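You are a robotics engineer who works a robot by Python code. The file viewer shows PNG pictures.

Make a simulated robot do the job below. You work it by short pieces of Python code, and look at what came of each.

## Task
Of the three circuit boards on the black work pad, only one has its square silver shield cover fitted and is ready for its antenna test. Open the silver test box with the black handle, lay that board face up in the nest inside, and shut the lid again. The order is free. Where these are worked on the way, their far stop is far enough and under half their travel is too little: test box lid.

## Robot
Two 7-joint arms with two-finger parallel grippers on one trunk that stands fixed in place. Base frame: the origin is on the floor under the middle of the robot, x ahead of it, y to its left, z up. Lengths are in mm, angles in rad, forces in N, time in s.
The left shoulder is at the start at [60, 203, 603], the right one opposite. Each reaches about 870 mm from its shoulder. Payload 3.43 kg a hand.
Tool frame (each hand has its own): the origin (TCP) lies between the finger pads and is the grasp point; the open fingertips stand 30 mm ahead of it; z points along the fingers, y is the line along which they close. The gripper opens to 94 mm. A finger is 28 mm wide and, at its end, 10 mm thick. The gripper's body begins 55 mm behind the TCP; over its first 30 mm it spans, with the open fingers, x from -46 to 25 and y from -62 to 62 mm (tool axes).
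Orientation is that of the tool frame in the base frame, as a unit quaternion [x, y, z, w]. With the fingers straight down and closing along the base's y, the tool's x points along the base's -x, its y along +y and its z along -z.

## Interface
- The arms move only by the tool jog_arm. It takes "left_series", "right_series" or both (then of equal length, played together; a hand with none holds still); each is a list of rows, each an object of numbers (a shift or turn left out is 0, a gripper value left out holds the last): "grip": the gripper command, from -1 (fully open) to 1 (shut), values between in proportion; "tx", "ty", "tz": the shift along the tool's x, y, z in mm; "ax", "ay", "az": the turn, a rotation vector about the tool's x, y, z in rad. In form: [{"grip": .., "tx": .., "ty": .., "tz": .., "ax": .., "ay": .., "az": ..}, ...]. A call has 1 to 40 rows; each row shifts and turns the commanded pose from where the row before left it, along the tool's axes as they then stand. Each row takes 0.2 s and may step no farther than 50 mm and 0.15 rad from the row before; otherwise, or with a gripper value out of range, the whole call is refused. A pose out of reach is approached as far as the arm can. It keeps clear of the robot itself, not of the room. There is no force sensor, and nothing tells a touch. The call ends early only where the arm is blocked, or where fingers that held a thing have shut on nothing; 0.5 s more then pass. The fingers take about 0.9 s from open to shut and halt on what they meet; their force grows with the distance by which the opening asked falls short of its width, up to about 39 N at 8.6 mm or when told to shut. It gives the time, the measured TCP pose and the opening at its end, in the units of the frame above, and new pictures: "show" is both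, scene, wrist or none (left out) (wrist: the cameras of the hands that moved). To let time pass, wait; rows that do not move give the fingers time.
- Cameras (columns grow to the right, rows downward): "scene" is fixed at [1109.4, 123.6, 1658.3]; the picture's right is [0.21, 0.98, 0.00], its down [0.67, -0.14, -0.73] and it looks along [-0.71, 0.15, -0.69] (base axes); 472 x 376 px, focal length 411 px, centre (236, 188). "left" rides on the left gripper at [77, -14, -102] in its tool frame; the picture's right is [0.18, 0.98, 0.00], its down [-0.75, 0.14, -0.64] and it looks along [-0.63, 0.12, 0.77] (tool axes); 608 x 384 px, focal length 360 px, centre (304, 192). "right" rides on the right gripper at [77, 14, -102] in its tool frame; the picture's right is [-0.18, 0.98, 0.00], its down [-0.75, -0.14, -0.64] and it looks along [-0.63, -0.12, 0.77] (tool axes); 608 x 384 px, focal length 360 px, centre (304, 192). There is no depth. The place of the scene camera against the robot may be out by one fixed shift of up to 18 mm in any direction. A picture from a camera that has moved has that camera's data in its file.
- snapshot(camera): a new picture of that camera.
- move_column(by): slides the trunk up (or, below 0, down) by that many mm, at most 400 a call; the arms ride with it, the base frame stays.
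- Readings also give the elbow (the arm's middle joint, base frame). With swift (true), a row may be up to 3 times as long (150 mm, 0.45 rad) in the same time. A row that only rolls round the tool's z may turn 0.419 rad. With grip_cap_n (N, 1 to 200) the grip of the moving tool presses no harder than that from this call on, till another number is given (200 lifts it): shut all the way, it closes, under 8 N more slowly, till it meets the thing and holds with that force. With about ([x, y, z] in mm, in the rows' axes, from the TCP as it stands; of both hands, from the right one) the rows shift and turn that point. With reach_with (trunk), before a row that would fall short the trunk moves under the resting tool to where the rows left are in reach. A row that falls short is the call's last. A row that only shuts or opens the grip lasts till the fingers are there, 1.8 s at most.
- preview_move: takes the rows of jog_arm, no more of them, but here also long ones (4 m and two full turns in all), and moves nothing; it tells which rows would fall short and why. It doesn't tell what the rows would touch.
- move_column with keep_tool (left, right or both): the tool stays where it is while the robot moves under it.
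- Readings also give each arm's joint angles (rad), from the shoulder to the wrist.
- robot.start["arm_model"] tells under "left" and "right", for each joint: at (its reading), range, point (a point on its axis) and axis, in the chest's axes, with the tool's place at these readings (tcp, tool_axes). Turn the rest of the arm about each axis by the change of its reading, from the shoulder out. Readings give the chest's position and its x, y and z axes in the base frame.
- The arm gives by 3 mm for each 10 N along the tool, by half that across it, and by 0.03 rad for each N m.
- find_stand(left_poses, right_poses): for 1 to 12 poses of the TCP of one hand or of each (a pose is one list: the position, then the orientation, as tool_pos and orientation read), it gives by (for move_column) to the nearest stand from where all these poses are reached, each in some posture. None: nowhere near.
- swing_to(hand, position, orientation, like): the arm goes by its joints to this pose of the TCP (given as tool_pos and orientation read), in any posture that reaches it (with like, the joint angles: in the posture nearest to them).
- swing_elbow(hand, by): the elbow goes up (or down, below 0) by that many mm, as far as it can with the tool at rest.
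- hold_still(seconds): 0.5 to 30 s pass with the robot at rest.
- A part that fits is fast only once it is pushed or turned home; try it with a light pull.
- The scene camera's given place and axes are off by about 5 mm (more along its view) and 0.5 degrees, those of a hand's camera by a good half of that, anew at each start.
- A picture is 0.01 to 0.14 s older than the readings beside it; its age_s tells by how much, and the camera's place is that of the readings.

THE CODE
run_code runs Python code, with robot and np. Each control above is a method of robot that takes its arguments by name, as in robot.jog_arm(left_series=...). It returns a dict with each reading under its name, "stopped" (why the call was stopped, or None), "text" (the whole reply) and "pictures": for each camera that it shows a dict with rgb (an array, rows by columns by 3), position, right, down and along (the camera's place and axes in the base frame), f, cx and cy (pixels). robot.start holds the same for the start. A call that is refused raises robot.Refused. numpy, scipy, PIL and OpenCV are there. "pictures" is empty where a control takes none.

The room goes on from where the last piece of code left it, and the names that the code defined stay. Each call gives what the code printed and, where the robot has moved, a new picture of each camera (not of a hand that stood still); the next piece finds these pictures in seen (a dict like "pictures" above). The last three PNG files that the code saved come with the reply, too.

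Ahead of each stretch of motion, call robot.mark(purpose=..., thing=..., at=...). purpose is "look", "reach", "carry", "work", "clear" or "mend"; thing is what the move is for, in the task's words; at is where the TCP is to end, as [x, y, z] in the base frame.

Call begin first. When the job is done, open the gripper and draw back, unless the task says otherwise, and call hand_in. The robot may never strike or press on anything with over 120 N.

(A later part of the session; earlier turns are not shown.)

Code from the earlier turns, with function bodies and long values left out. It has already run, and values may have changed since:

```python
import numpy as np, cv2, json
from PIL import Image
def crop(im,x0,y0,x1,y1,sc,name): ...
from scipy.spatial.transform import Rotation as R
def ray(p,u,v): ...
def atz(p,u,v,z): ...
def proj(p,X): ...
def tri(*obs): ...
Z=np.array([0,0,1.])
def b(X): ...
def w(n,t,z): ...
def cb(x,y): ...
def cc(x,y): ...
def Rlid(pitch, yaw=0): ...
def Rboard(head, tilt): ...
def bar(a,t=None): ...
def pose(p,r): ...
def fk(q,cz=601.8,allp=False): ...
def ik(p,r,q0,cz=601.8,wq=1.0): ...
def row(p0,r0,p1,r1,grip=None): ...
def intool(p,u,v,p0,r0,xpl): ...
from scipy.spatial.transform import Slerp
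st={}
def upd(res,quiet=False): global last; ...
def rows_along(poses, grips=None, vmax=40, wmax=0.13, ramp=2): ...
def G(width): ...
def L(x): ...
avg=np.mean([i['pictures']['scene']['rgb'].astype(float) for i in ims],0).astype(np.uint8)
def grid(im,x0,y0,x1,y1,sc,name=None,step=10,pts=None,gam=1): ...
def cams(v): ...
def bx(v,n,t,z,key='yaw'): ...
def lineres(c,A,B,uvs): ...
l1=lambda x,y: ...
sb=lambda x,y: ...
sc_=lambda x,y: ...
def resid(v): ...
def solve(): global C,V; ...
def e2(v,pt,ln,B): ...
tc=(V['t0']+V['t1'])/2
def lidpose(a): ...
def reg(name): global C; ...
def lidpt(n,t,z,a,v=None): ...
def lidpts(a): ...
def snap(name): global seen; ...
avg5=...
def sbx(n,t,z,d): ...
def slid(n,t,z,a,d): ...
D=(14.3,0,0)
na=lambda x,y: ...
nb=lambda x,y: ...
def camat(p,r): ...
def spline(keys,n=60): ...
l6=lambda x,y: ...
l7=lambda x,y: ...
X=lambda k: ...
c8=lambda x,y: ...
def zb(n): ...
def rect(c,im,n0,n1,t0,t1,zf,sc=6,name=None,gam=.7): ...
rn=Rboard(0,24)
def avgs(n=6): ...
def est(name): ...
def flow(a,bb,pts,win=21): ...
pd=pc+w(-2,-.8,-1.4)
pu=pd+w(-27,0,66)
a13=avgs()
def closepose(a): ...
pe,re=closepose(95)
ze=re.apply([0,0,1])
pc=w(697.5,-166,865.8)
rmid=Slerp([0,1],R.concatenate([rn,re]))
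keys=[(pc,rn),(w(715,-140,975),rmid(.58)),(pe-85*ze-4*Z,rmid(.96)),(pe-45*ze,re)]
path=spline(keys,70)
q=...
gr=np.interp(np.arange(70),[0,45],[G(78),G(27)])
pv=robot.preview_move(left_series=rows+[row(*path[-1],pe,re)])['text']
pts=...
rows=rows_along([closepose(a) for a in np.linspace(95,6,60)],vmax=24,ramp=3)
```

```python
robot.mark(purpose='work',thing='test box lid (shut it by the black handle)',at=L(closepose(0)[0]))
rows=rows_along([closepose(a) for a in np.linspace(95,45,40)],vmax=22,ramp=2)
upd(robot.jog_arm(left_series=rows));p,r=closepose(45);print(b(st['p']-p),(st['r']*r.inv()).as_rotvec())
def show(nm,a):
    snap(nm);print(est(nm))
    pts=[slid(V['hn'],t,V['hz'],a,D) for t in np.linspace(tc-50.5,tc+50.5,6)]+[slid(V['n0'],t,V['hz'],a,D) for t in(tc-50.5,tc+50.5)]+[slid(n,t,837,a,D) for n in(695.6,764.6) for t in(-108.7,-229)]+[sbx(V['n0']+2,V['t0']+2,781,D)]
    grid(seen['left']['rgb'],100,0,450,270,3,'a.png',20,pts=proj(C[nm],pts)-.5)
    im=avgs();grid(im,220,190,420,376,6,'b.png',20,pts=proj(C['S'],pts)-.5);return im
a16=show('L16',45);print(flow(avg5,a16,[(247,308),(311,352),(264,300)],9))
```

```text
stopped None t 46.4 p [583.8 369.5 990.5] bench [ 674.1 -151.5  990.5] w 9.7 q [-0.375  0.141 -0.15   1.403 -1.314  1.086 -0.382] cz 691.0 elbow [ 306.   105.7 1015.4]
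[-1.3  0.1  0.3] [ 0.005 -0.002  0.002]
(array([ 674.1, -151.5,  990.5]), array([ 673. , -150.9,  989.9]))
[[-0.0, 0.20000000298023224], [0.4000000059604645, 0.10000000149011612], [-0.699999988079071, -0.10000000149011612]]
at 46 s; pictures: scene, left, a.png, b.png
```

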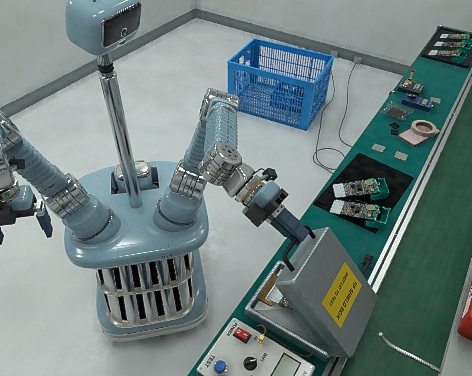

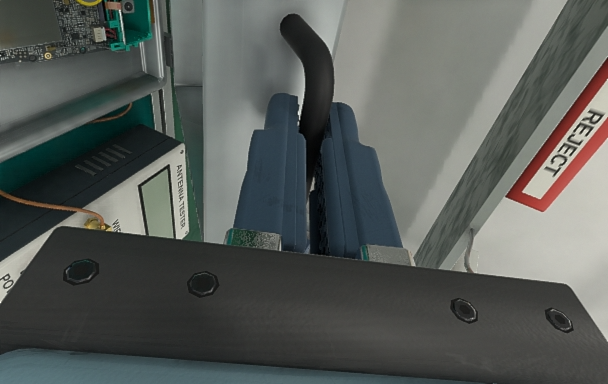

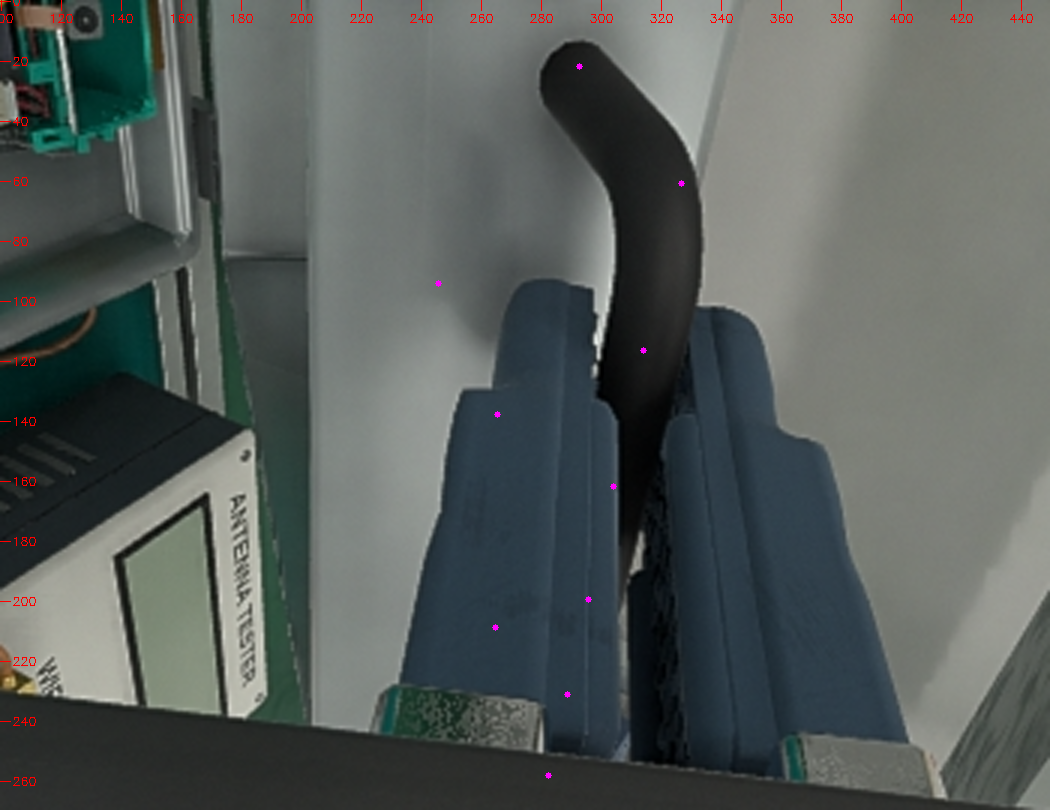

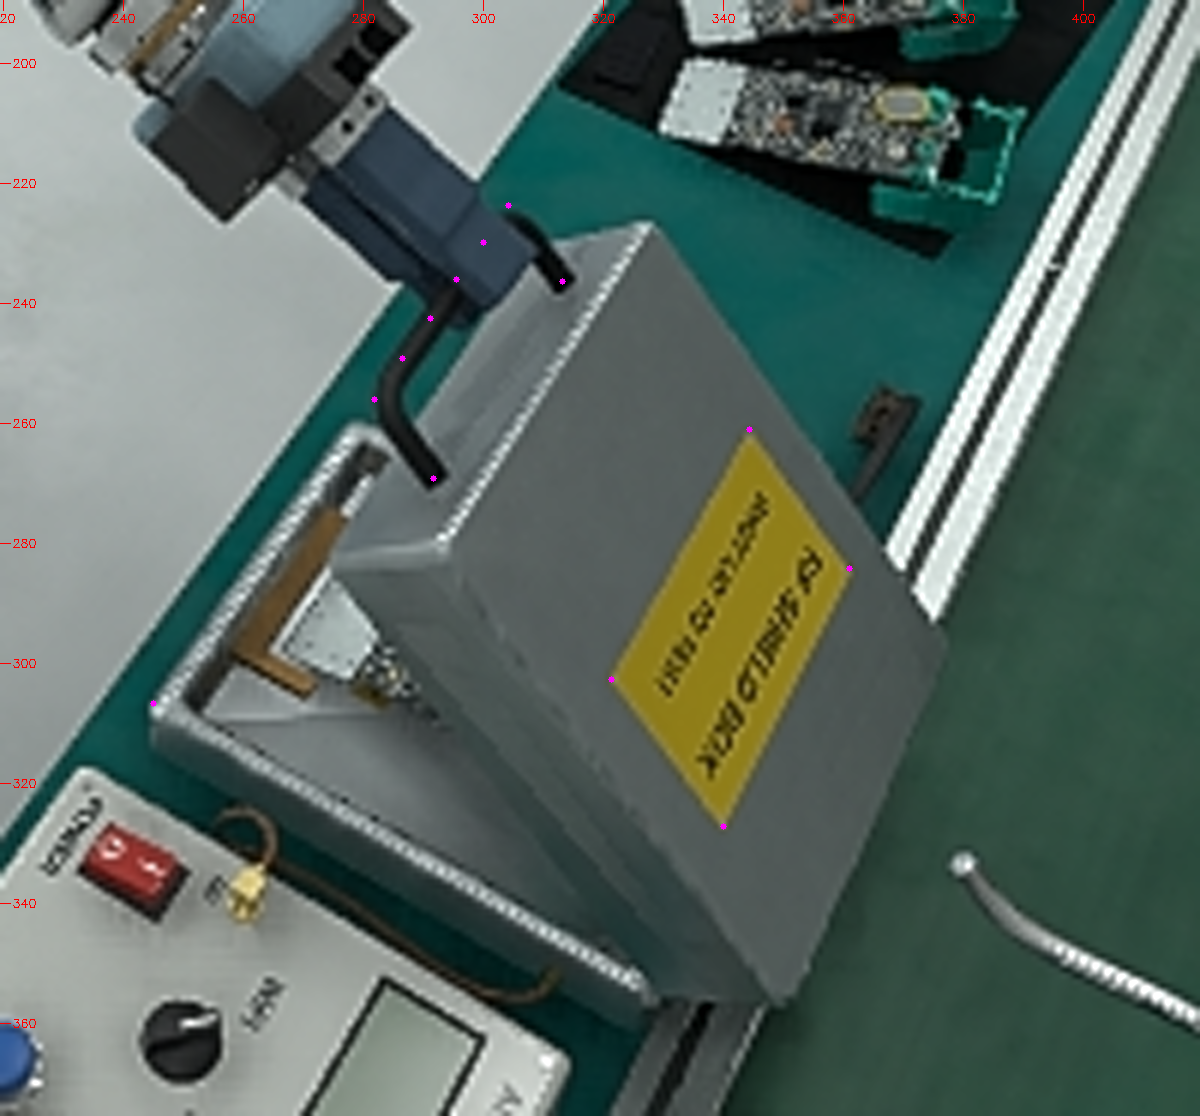

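```python
an=[45,43,39.5,35,30,25,20,15.5,11.5,8,5,2.8,1.2,0.2,-0.45]
ps=[closepose(a) for a in an]
rows=[row(*ps[i],*ps[i+1]) for i in range(len(ps)-1)]
upd(robot.jog_arm(left_series=rows));p,r=closepose(0);print(b(st['p']-p),(st['r']*r.inv()).as_rotvec())
a17=show('L17',0)
```

```text
stopped None t 49.4 p [517.9 301.8 820. ] bench [ 579.6 -152.8  820. ] w 9.7 q [-0.421  0.056 -0.117  2.054 -1.531  1.108  0.234] cz 691.2 elbow [ 291.3  136.3 1019.7]
[ 0.1 -0.8 -0.1] [-0.001 -0.008  0.003]
(array([ 579.6, -152.8,  820. ]), array([ 580.5, -152.7,  820.5]))
at 49 s; pictures: scene, left, a.png, b.png
```

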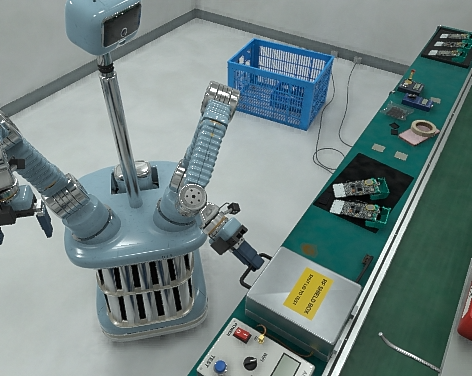

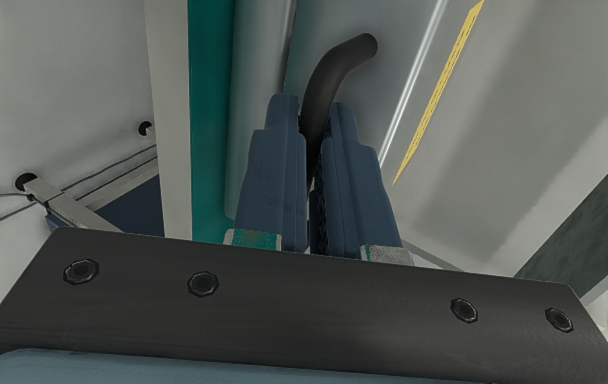

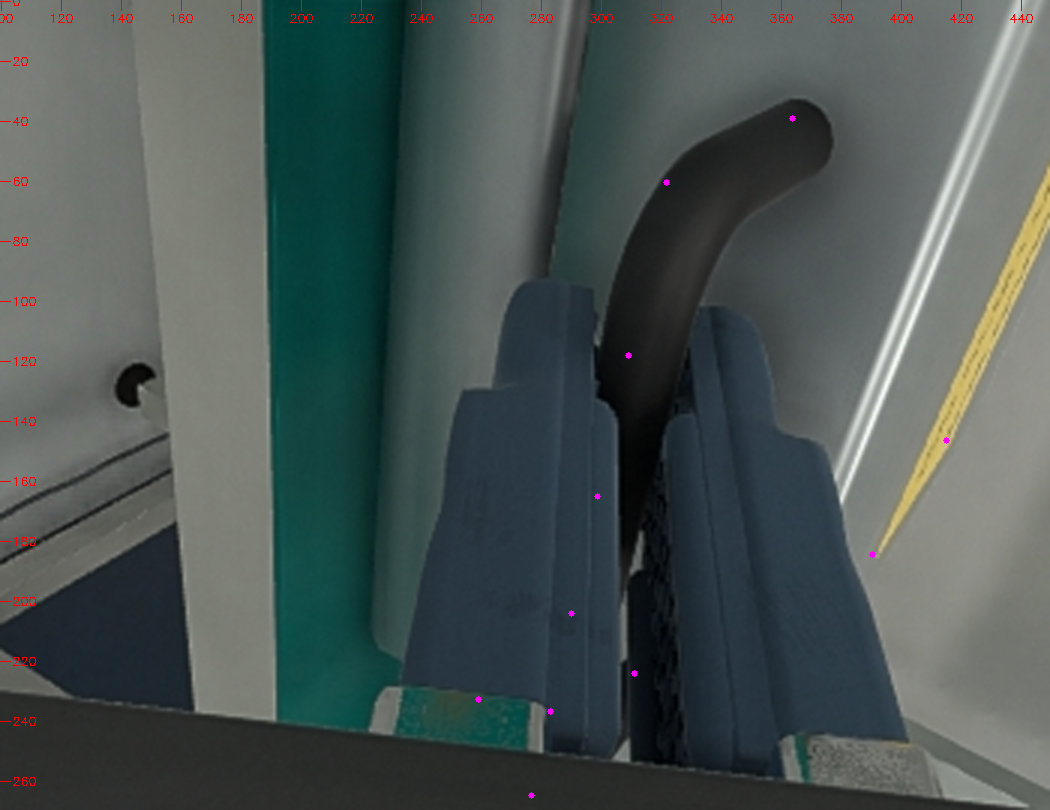

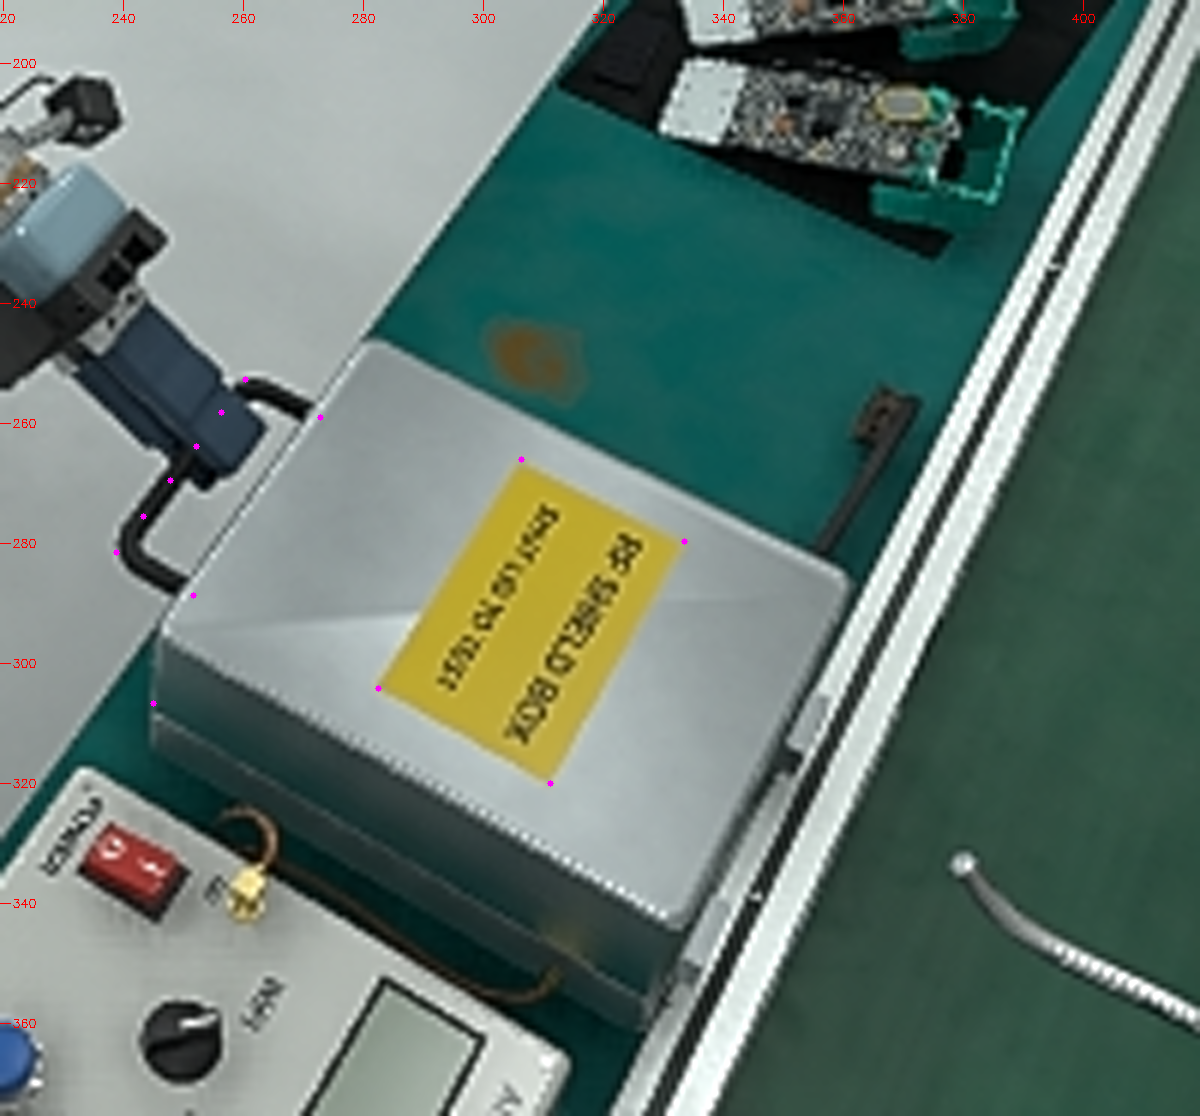

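```python
p,r=closepose(0);zz=r.apply([0,0,1])
robot.mark(purpose='clear',thing='black handle of the test box lid',at=L(p-120*zz))
rows=[{'grip':G(32)},{'tz':-10},{'tz':-20},{'tz':-28},{'tz':-28,'grip':G(60)},{'tz':-22,'grip':-1},{'tz':-12}]
upd(robot.jog_arm(left_series=rows))
a18=show('L18',0)
Image.fromarray(cv2.resize(np.hstack([avg[:,180:],a18[:,180:]]),None,fx=2.6,fy=2.6,interpolation=cv2.INTER_CUBIC)).save('c.png')
print(flow(avg,a18,[(337,190),(368,182),(336,207),(370,207),(367,262),(242,335),(250,363),(220,367),(378,148),(401,156)],11))
```

```text
stopped None t 52.4 p [443.  227.7 877.8] bench [ 474.3 -152.2  877.8] w 93.7 q [-0.586 -0.044  0.059  2.068 -1.349  1.424  0.18 ] cz 691.0 elbow [ 272.7  160.3 1019.1]
(array([ 474.3, -152.2,  877.8]), array([ 475.6, -152.2,  877.5]))
[[0.0, 0.0], [0.0, -0.0], [-0.0, 0.0], [0.0, 0.0], [0.10000000149011612, 0.10000000149011612], [0.0, 0.0], [0.0, -0.0], [0.0, -0.0], [-0.0, 0.0], [-0.0, 0.0]]
at 52 s; pictures: scene, left, a.png, b.png, c.png
```

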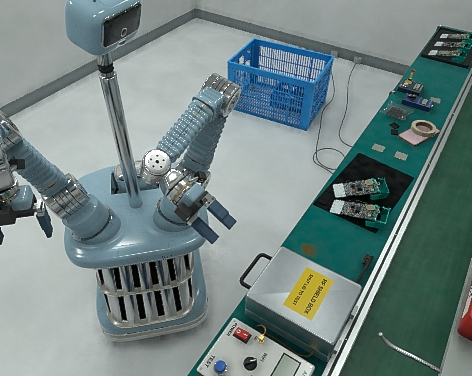

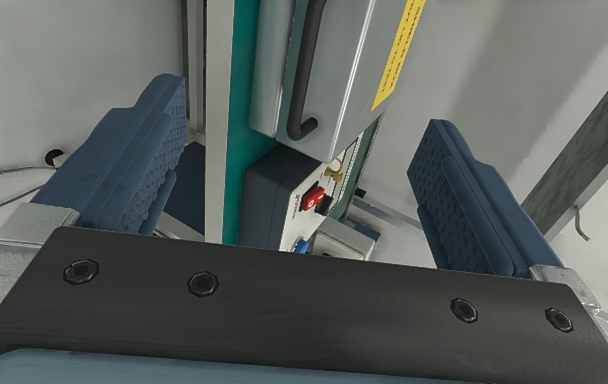

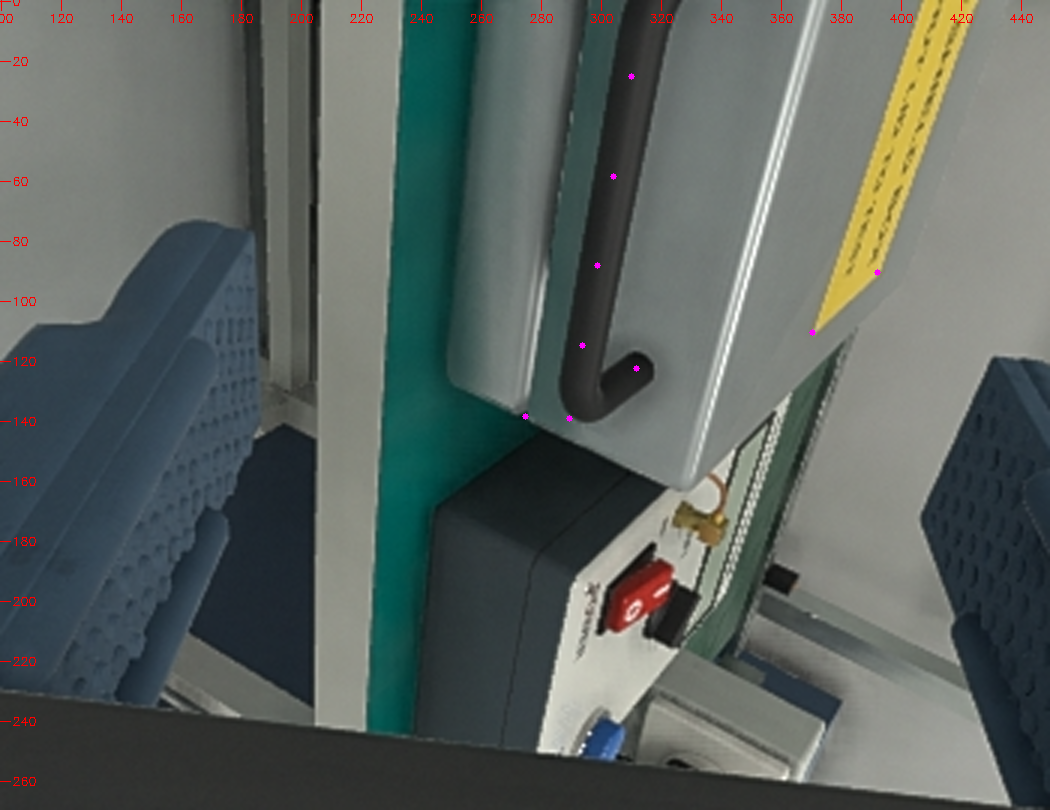

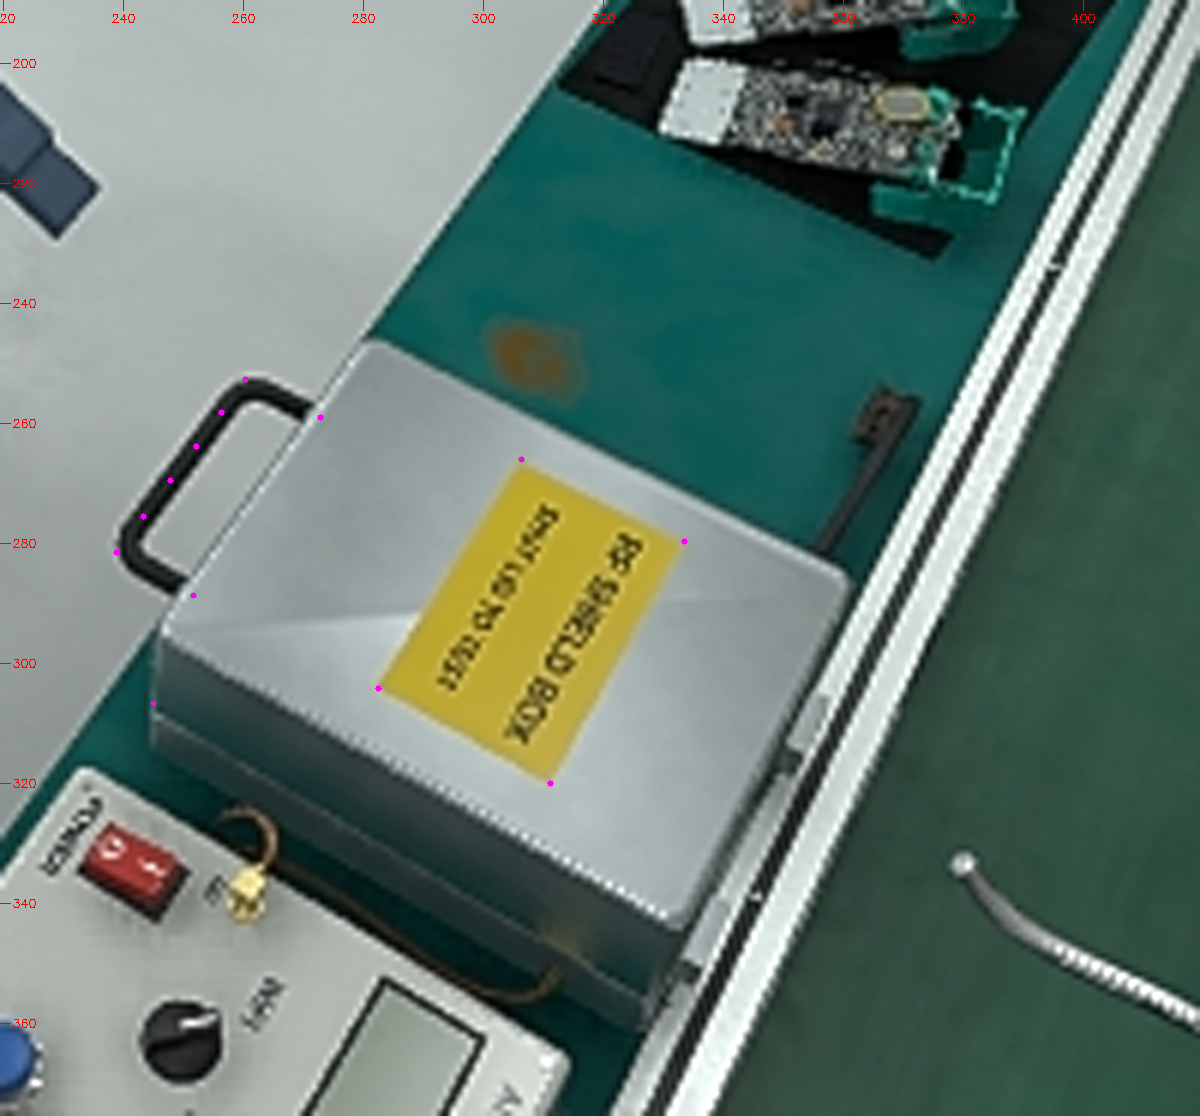

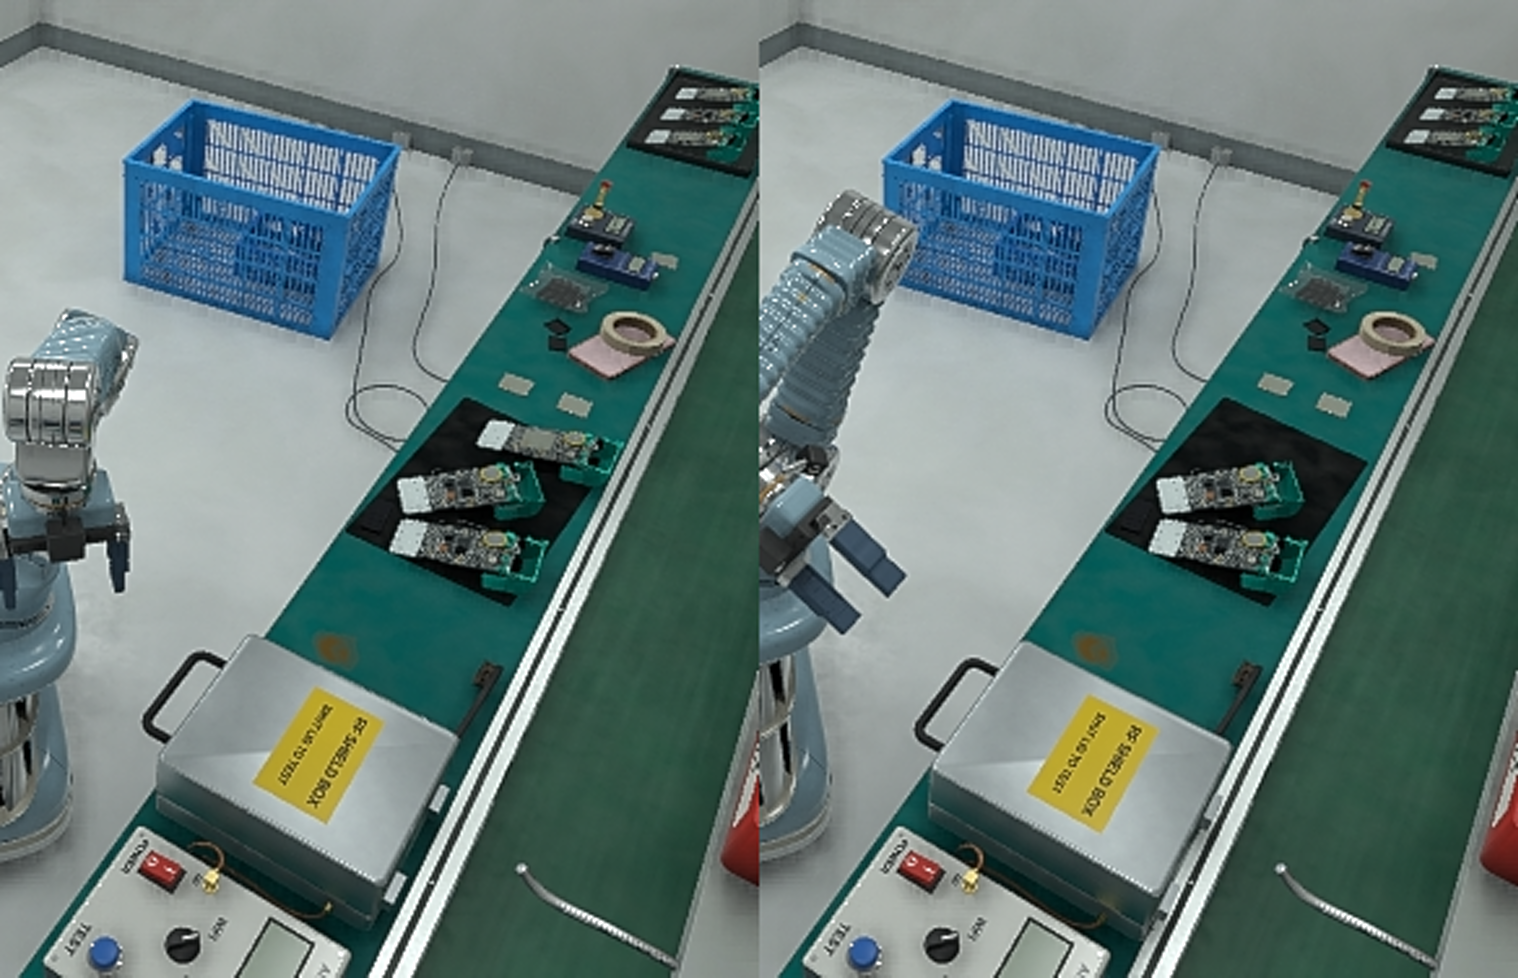

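Request:
hand_in()

```text
Handed in.
```

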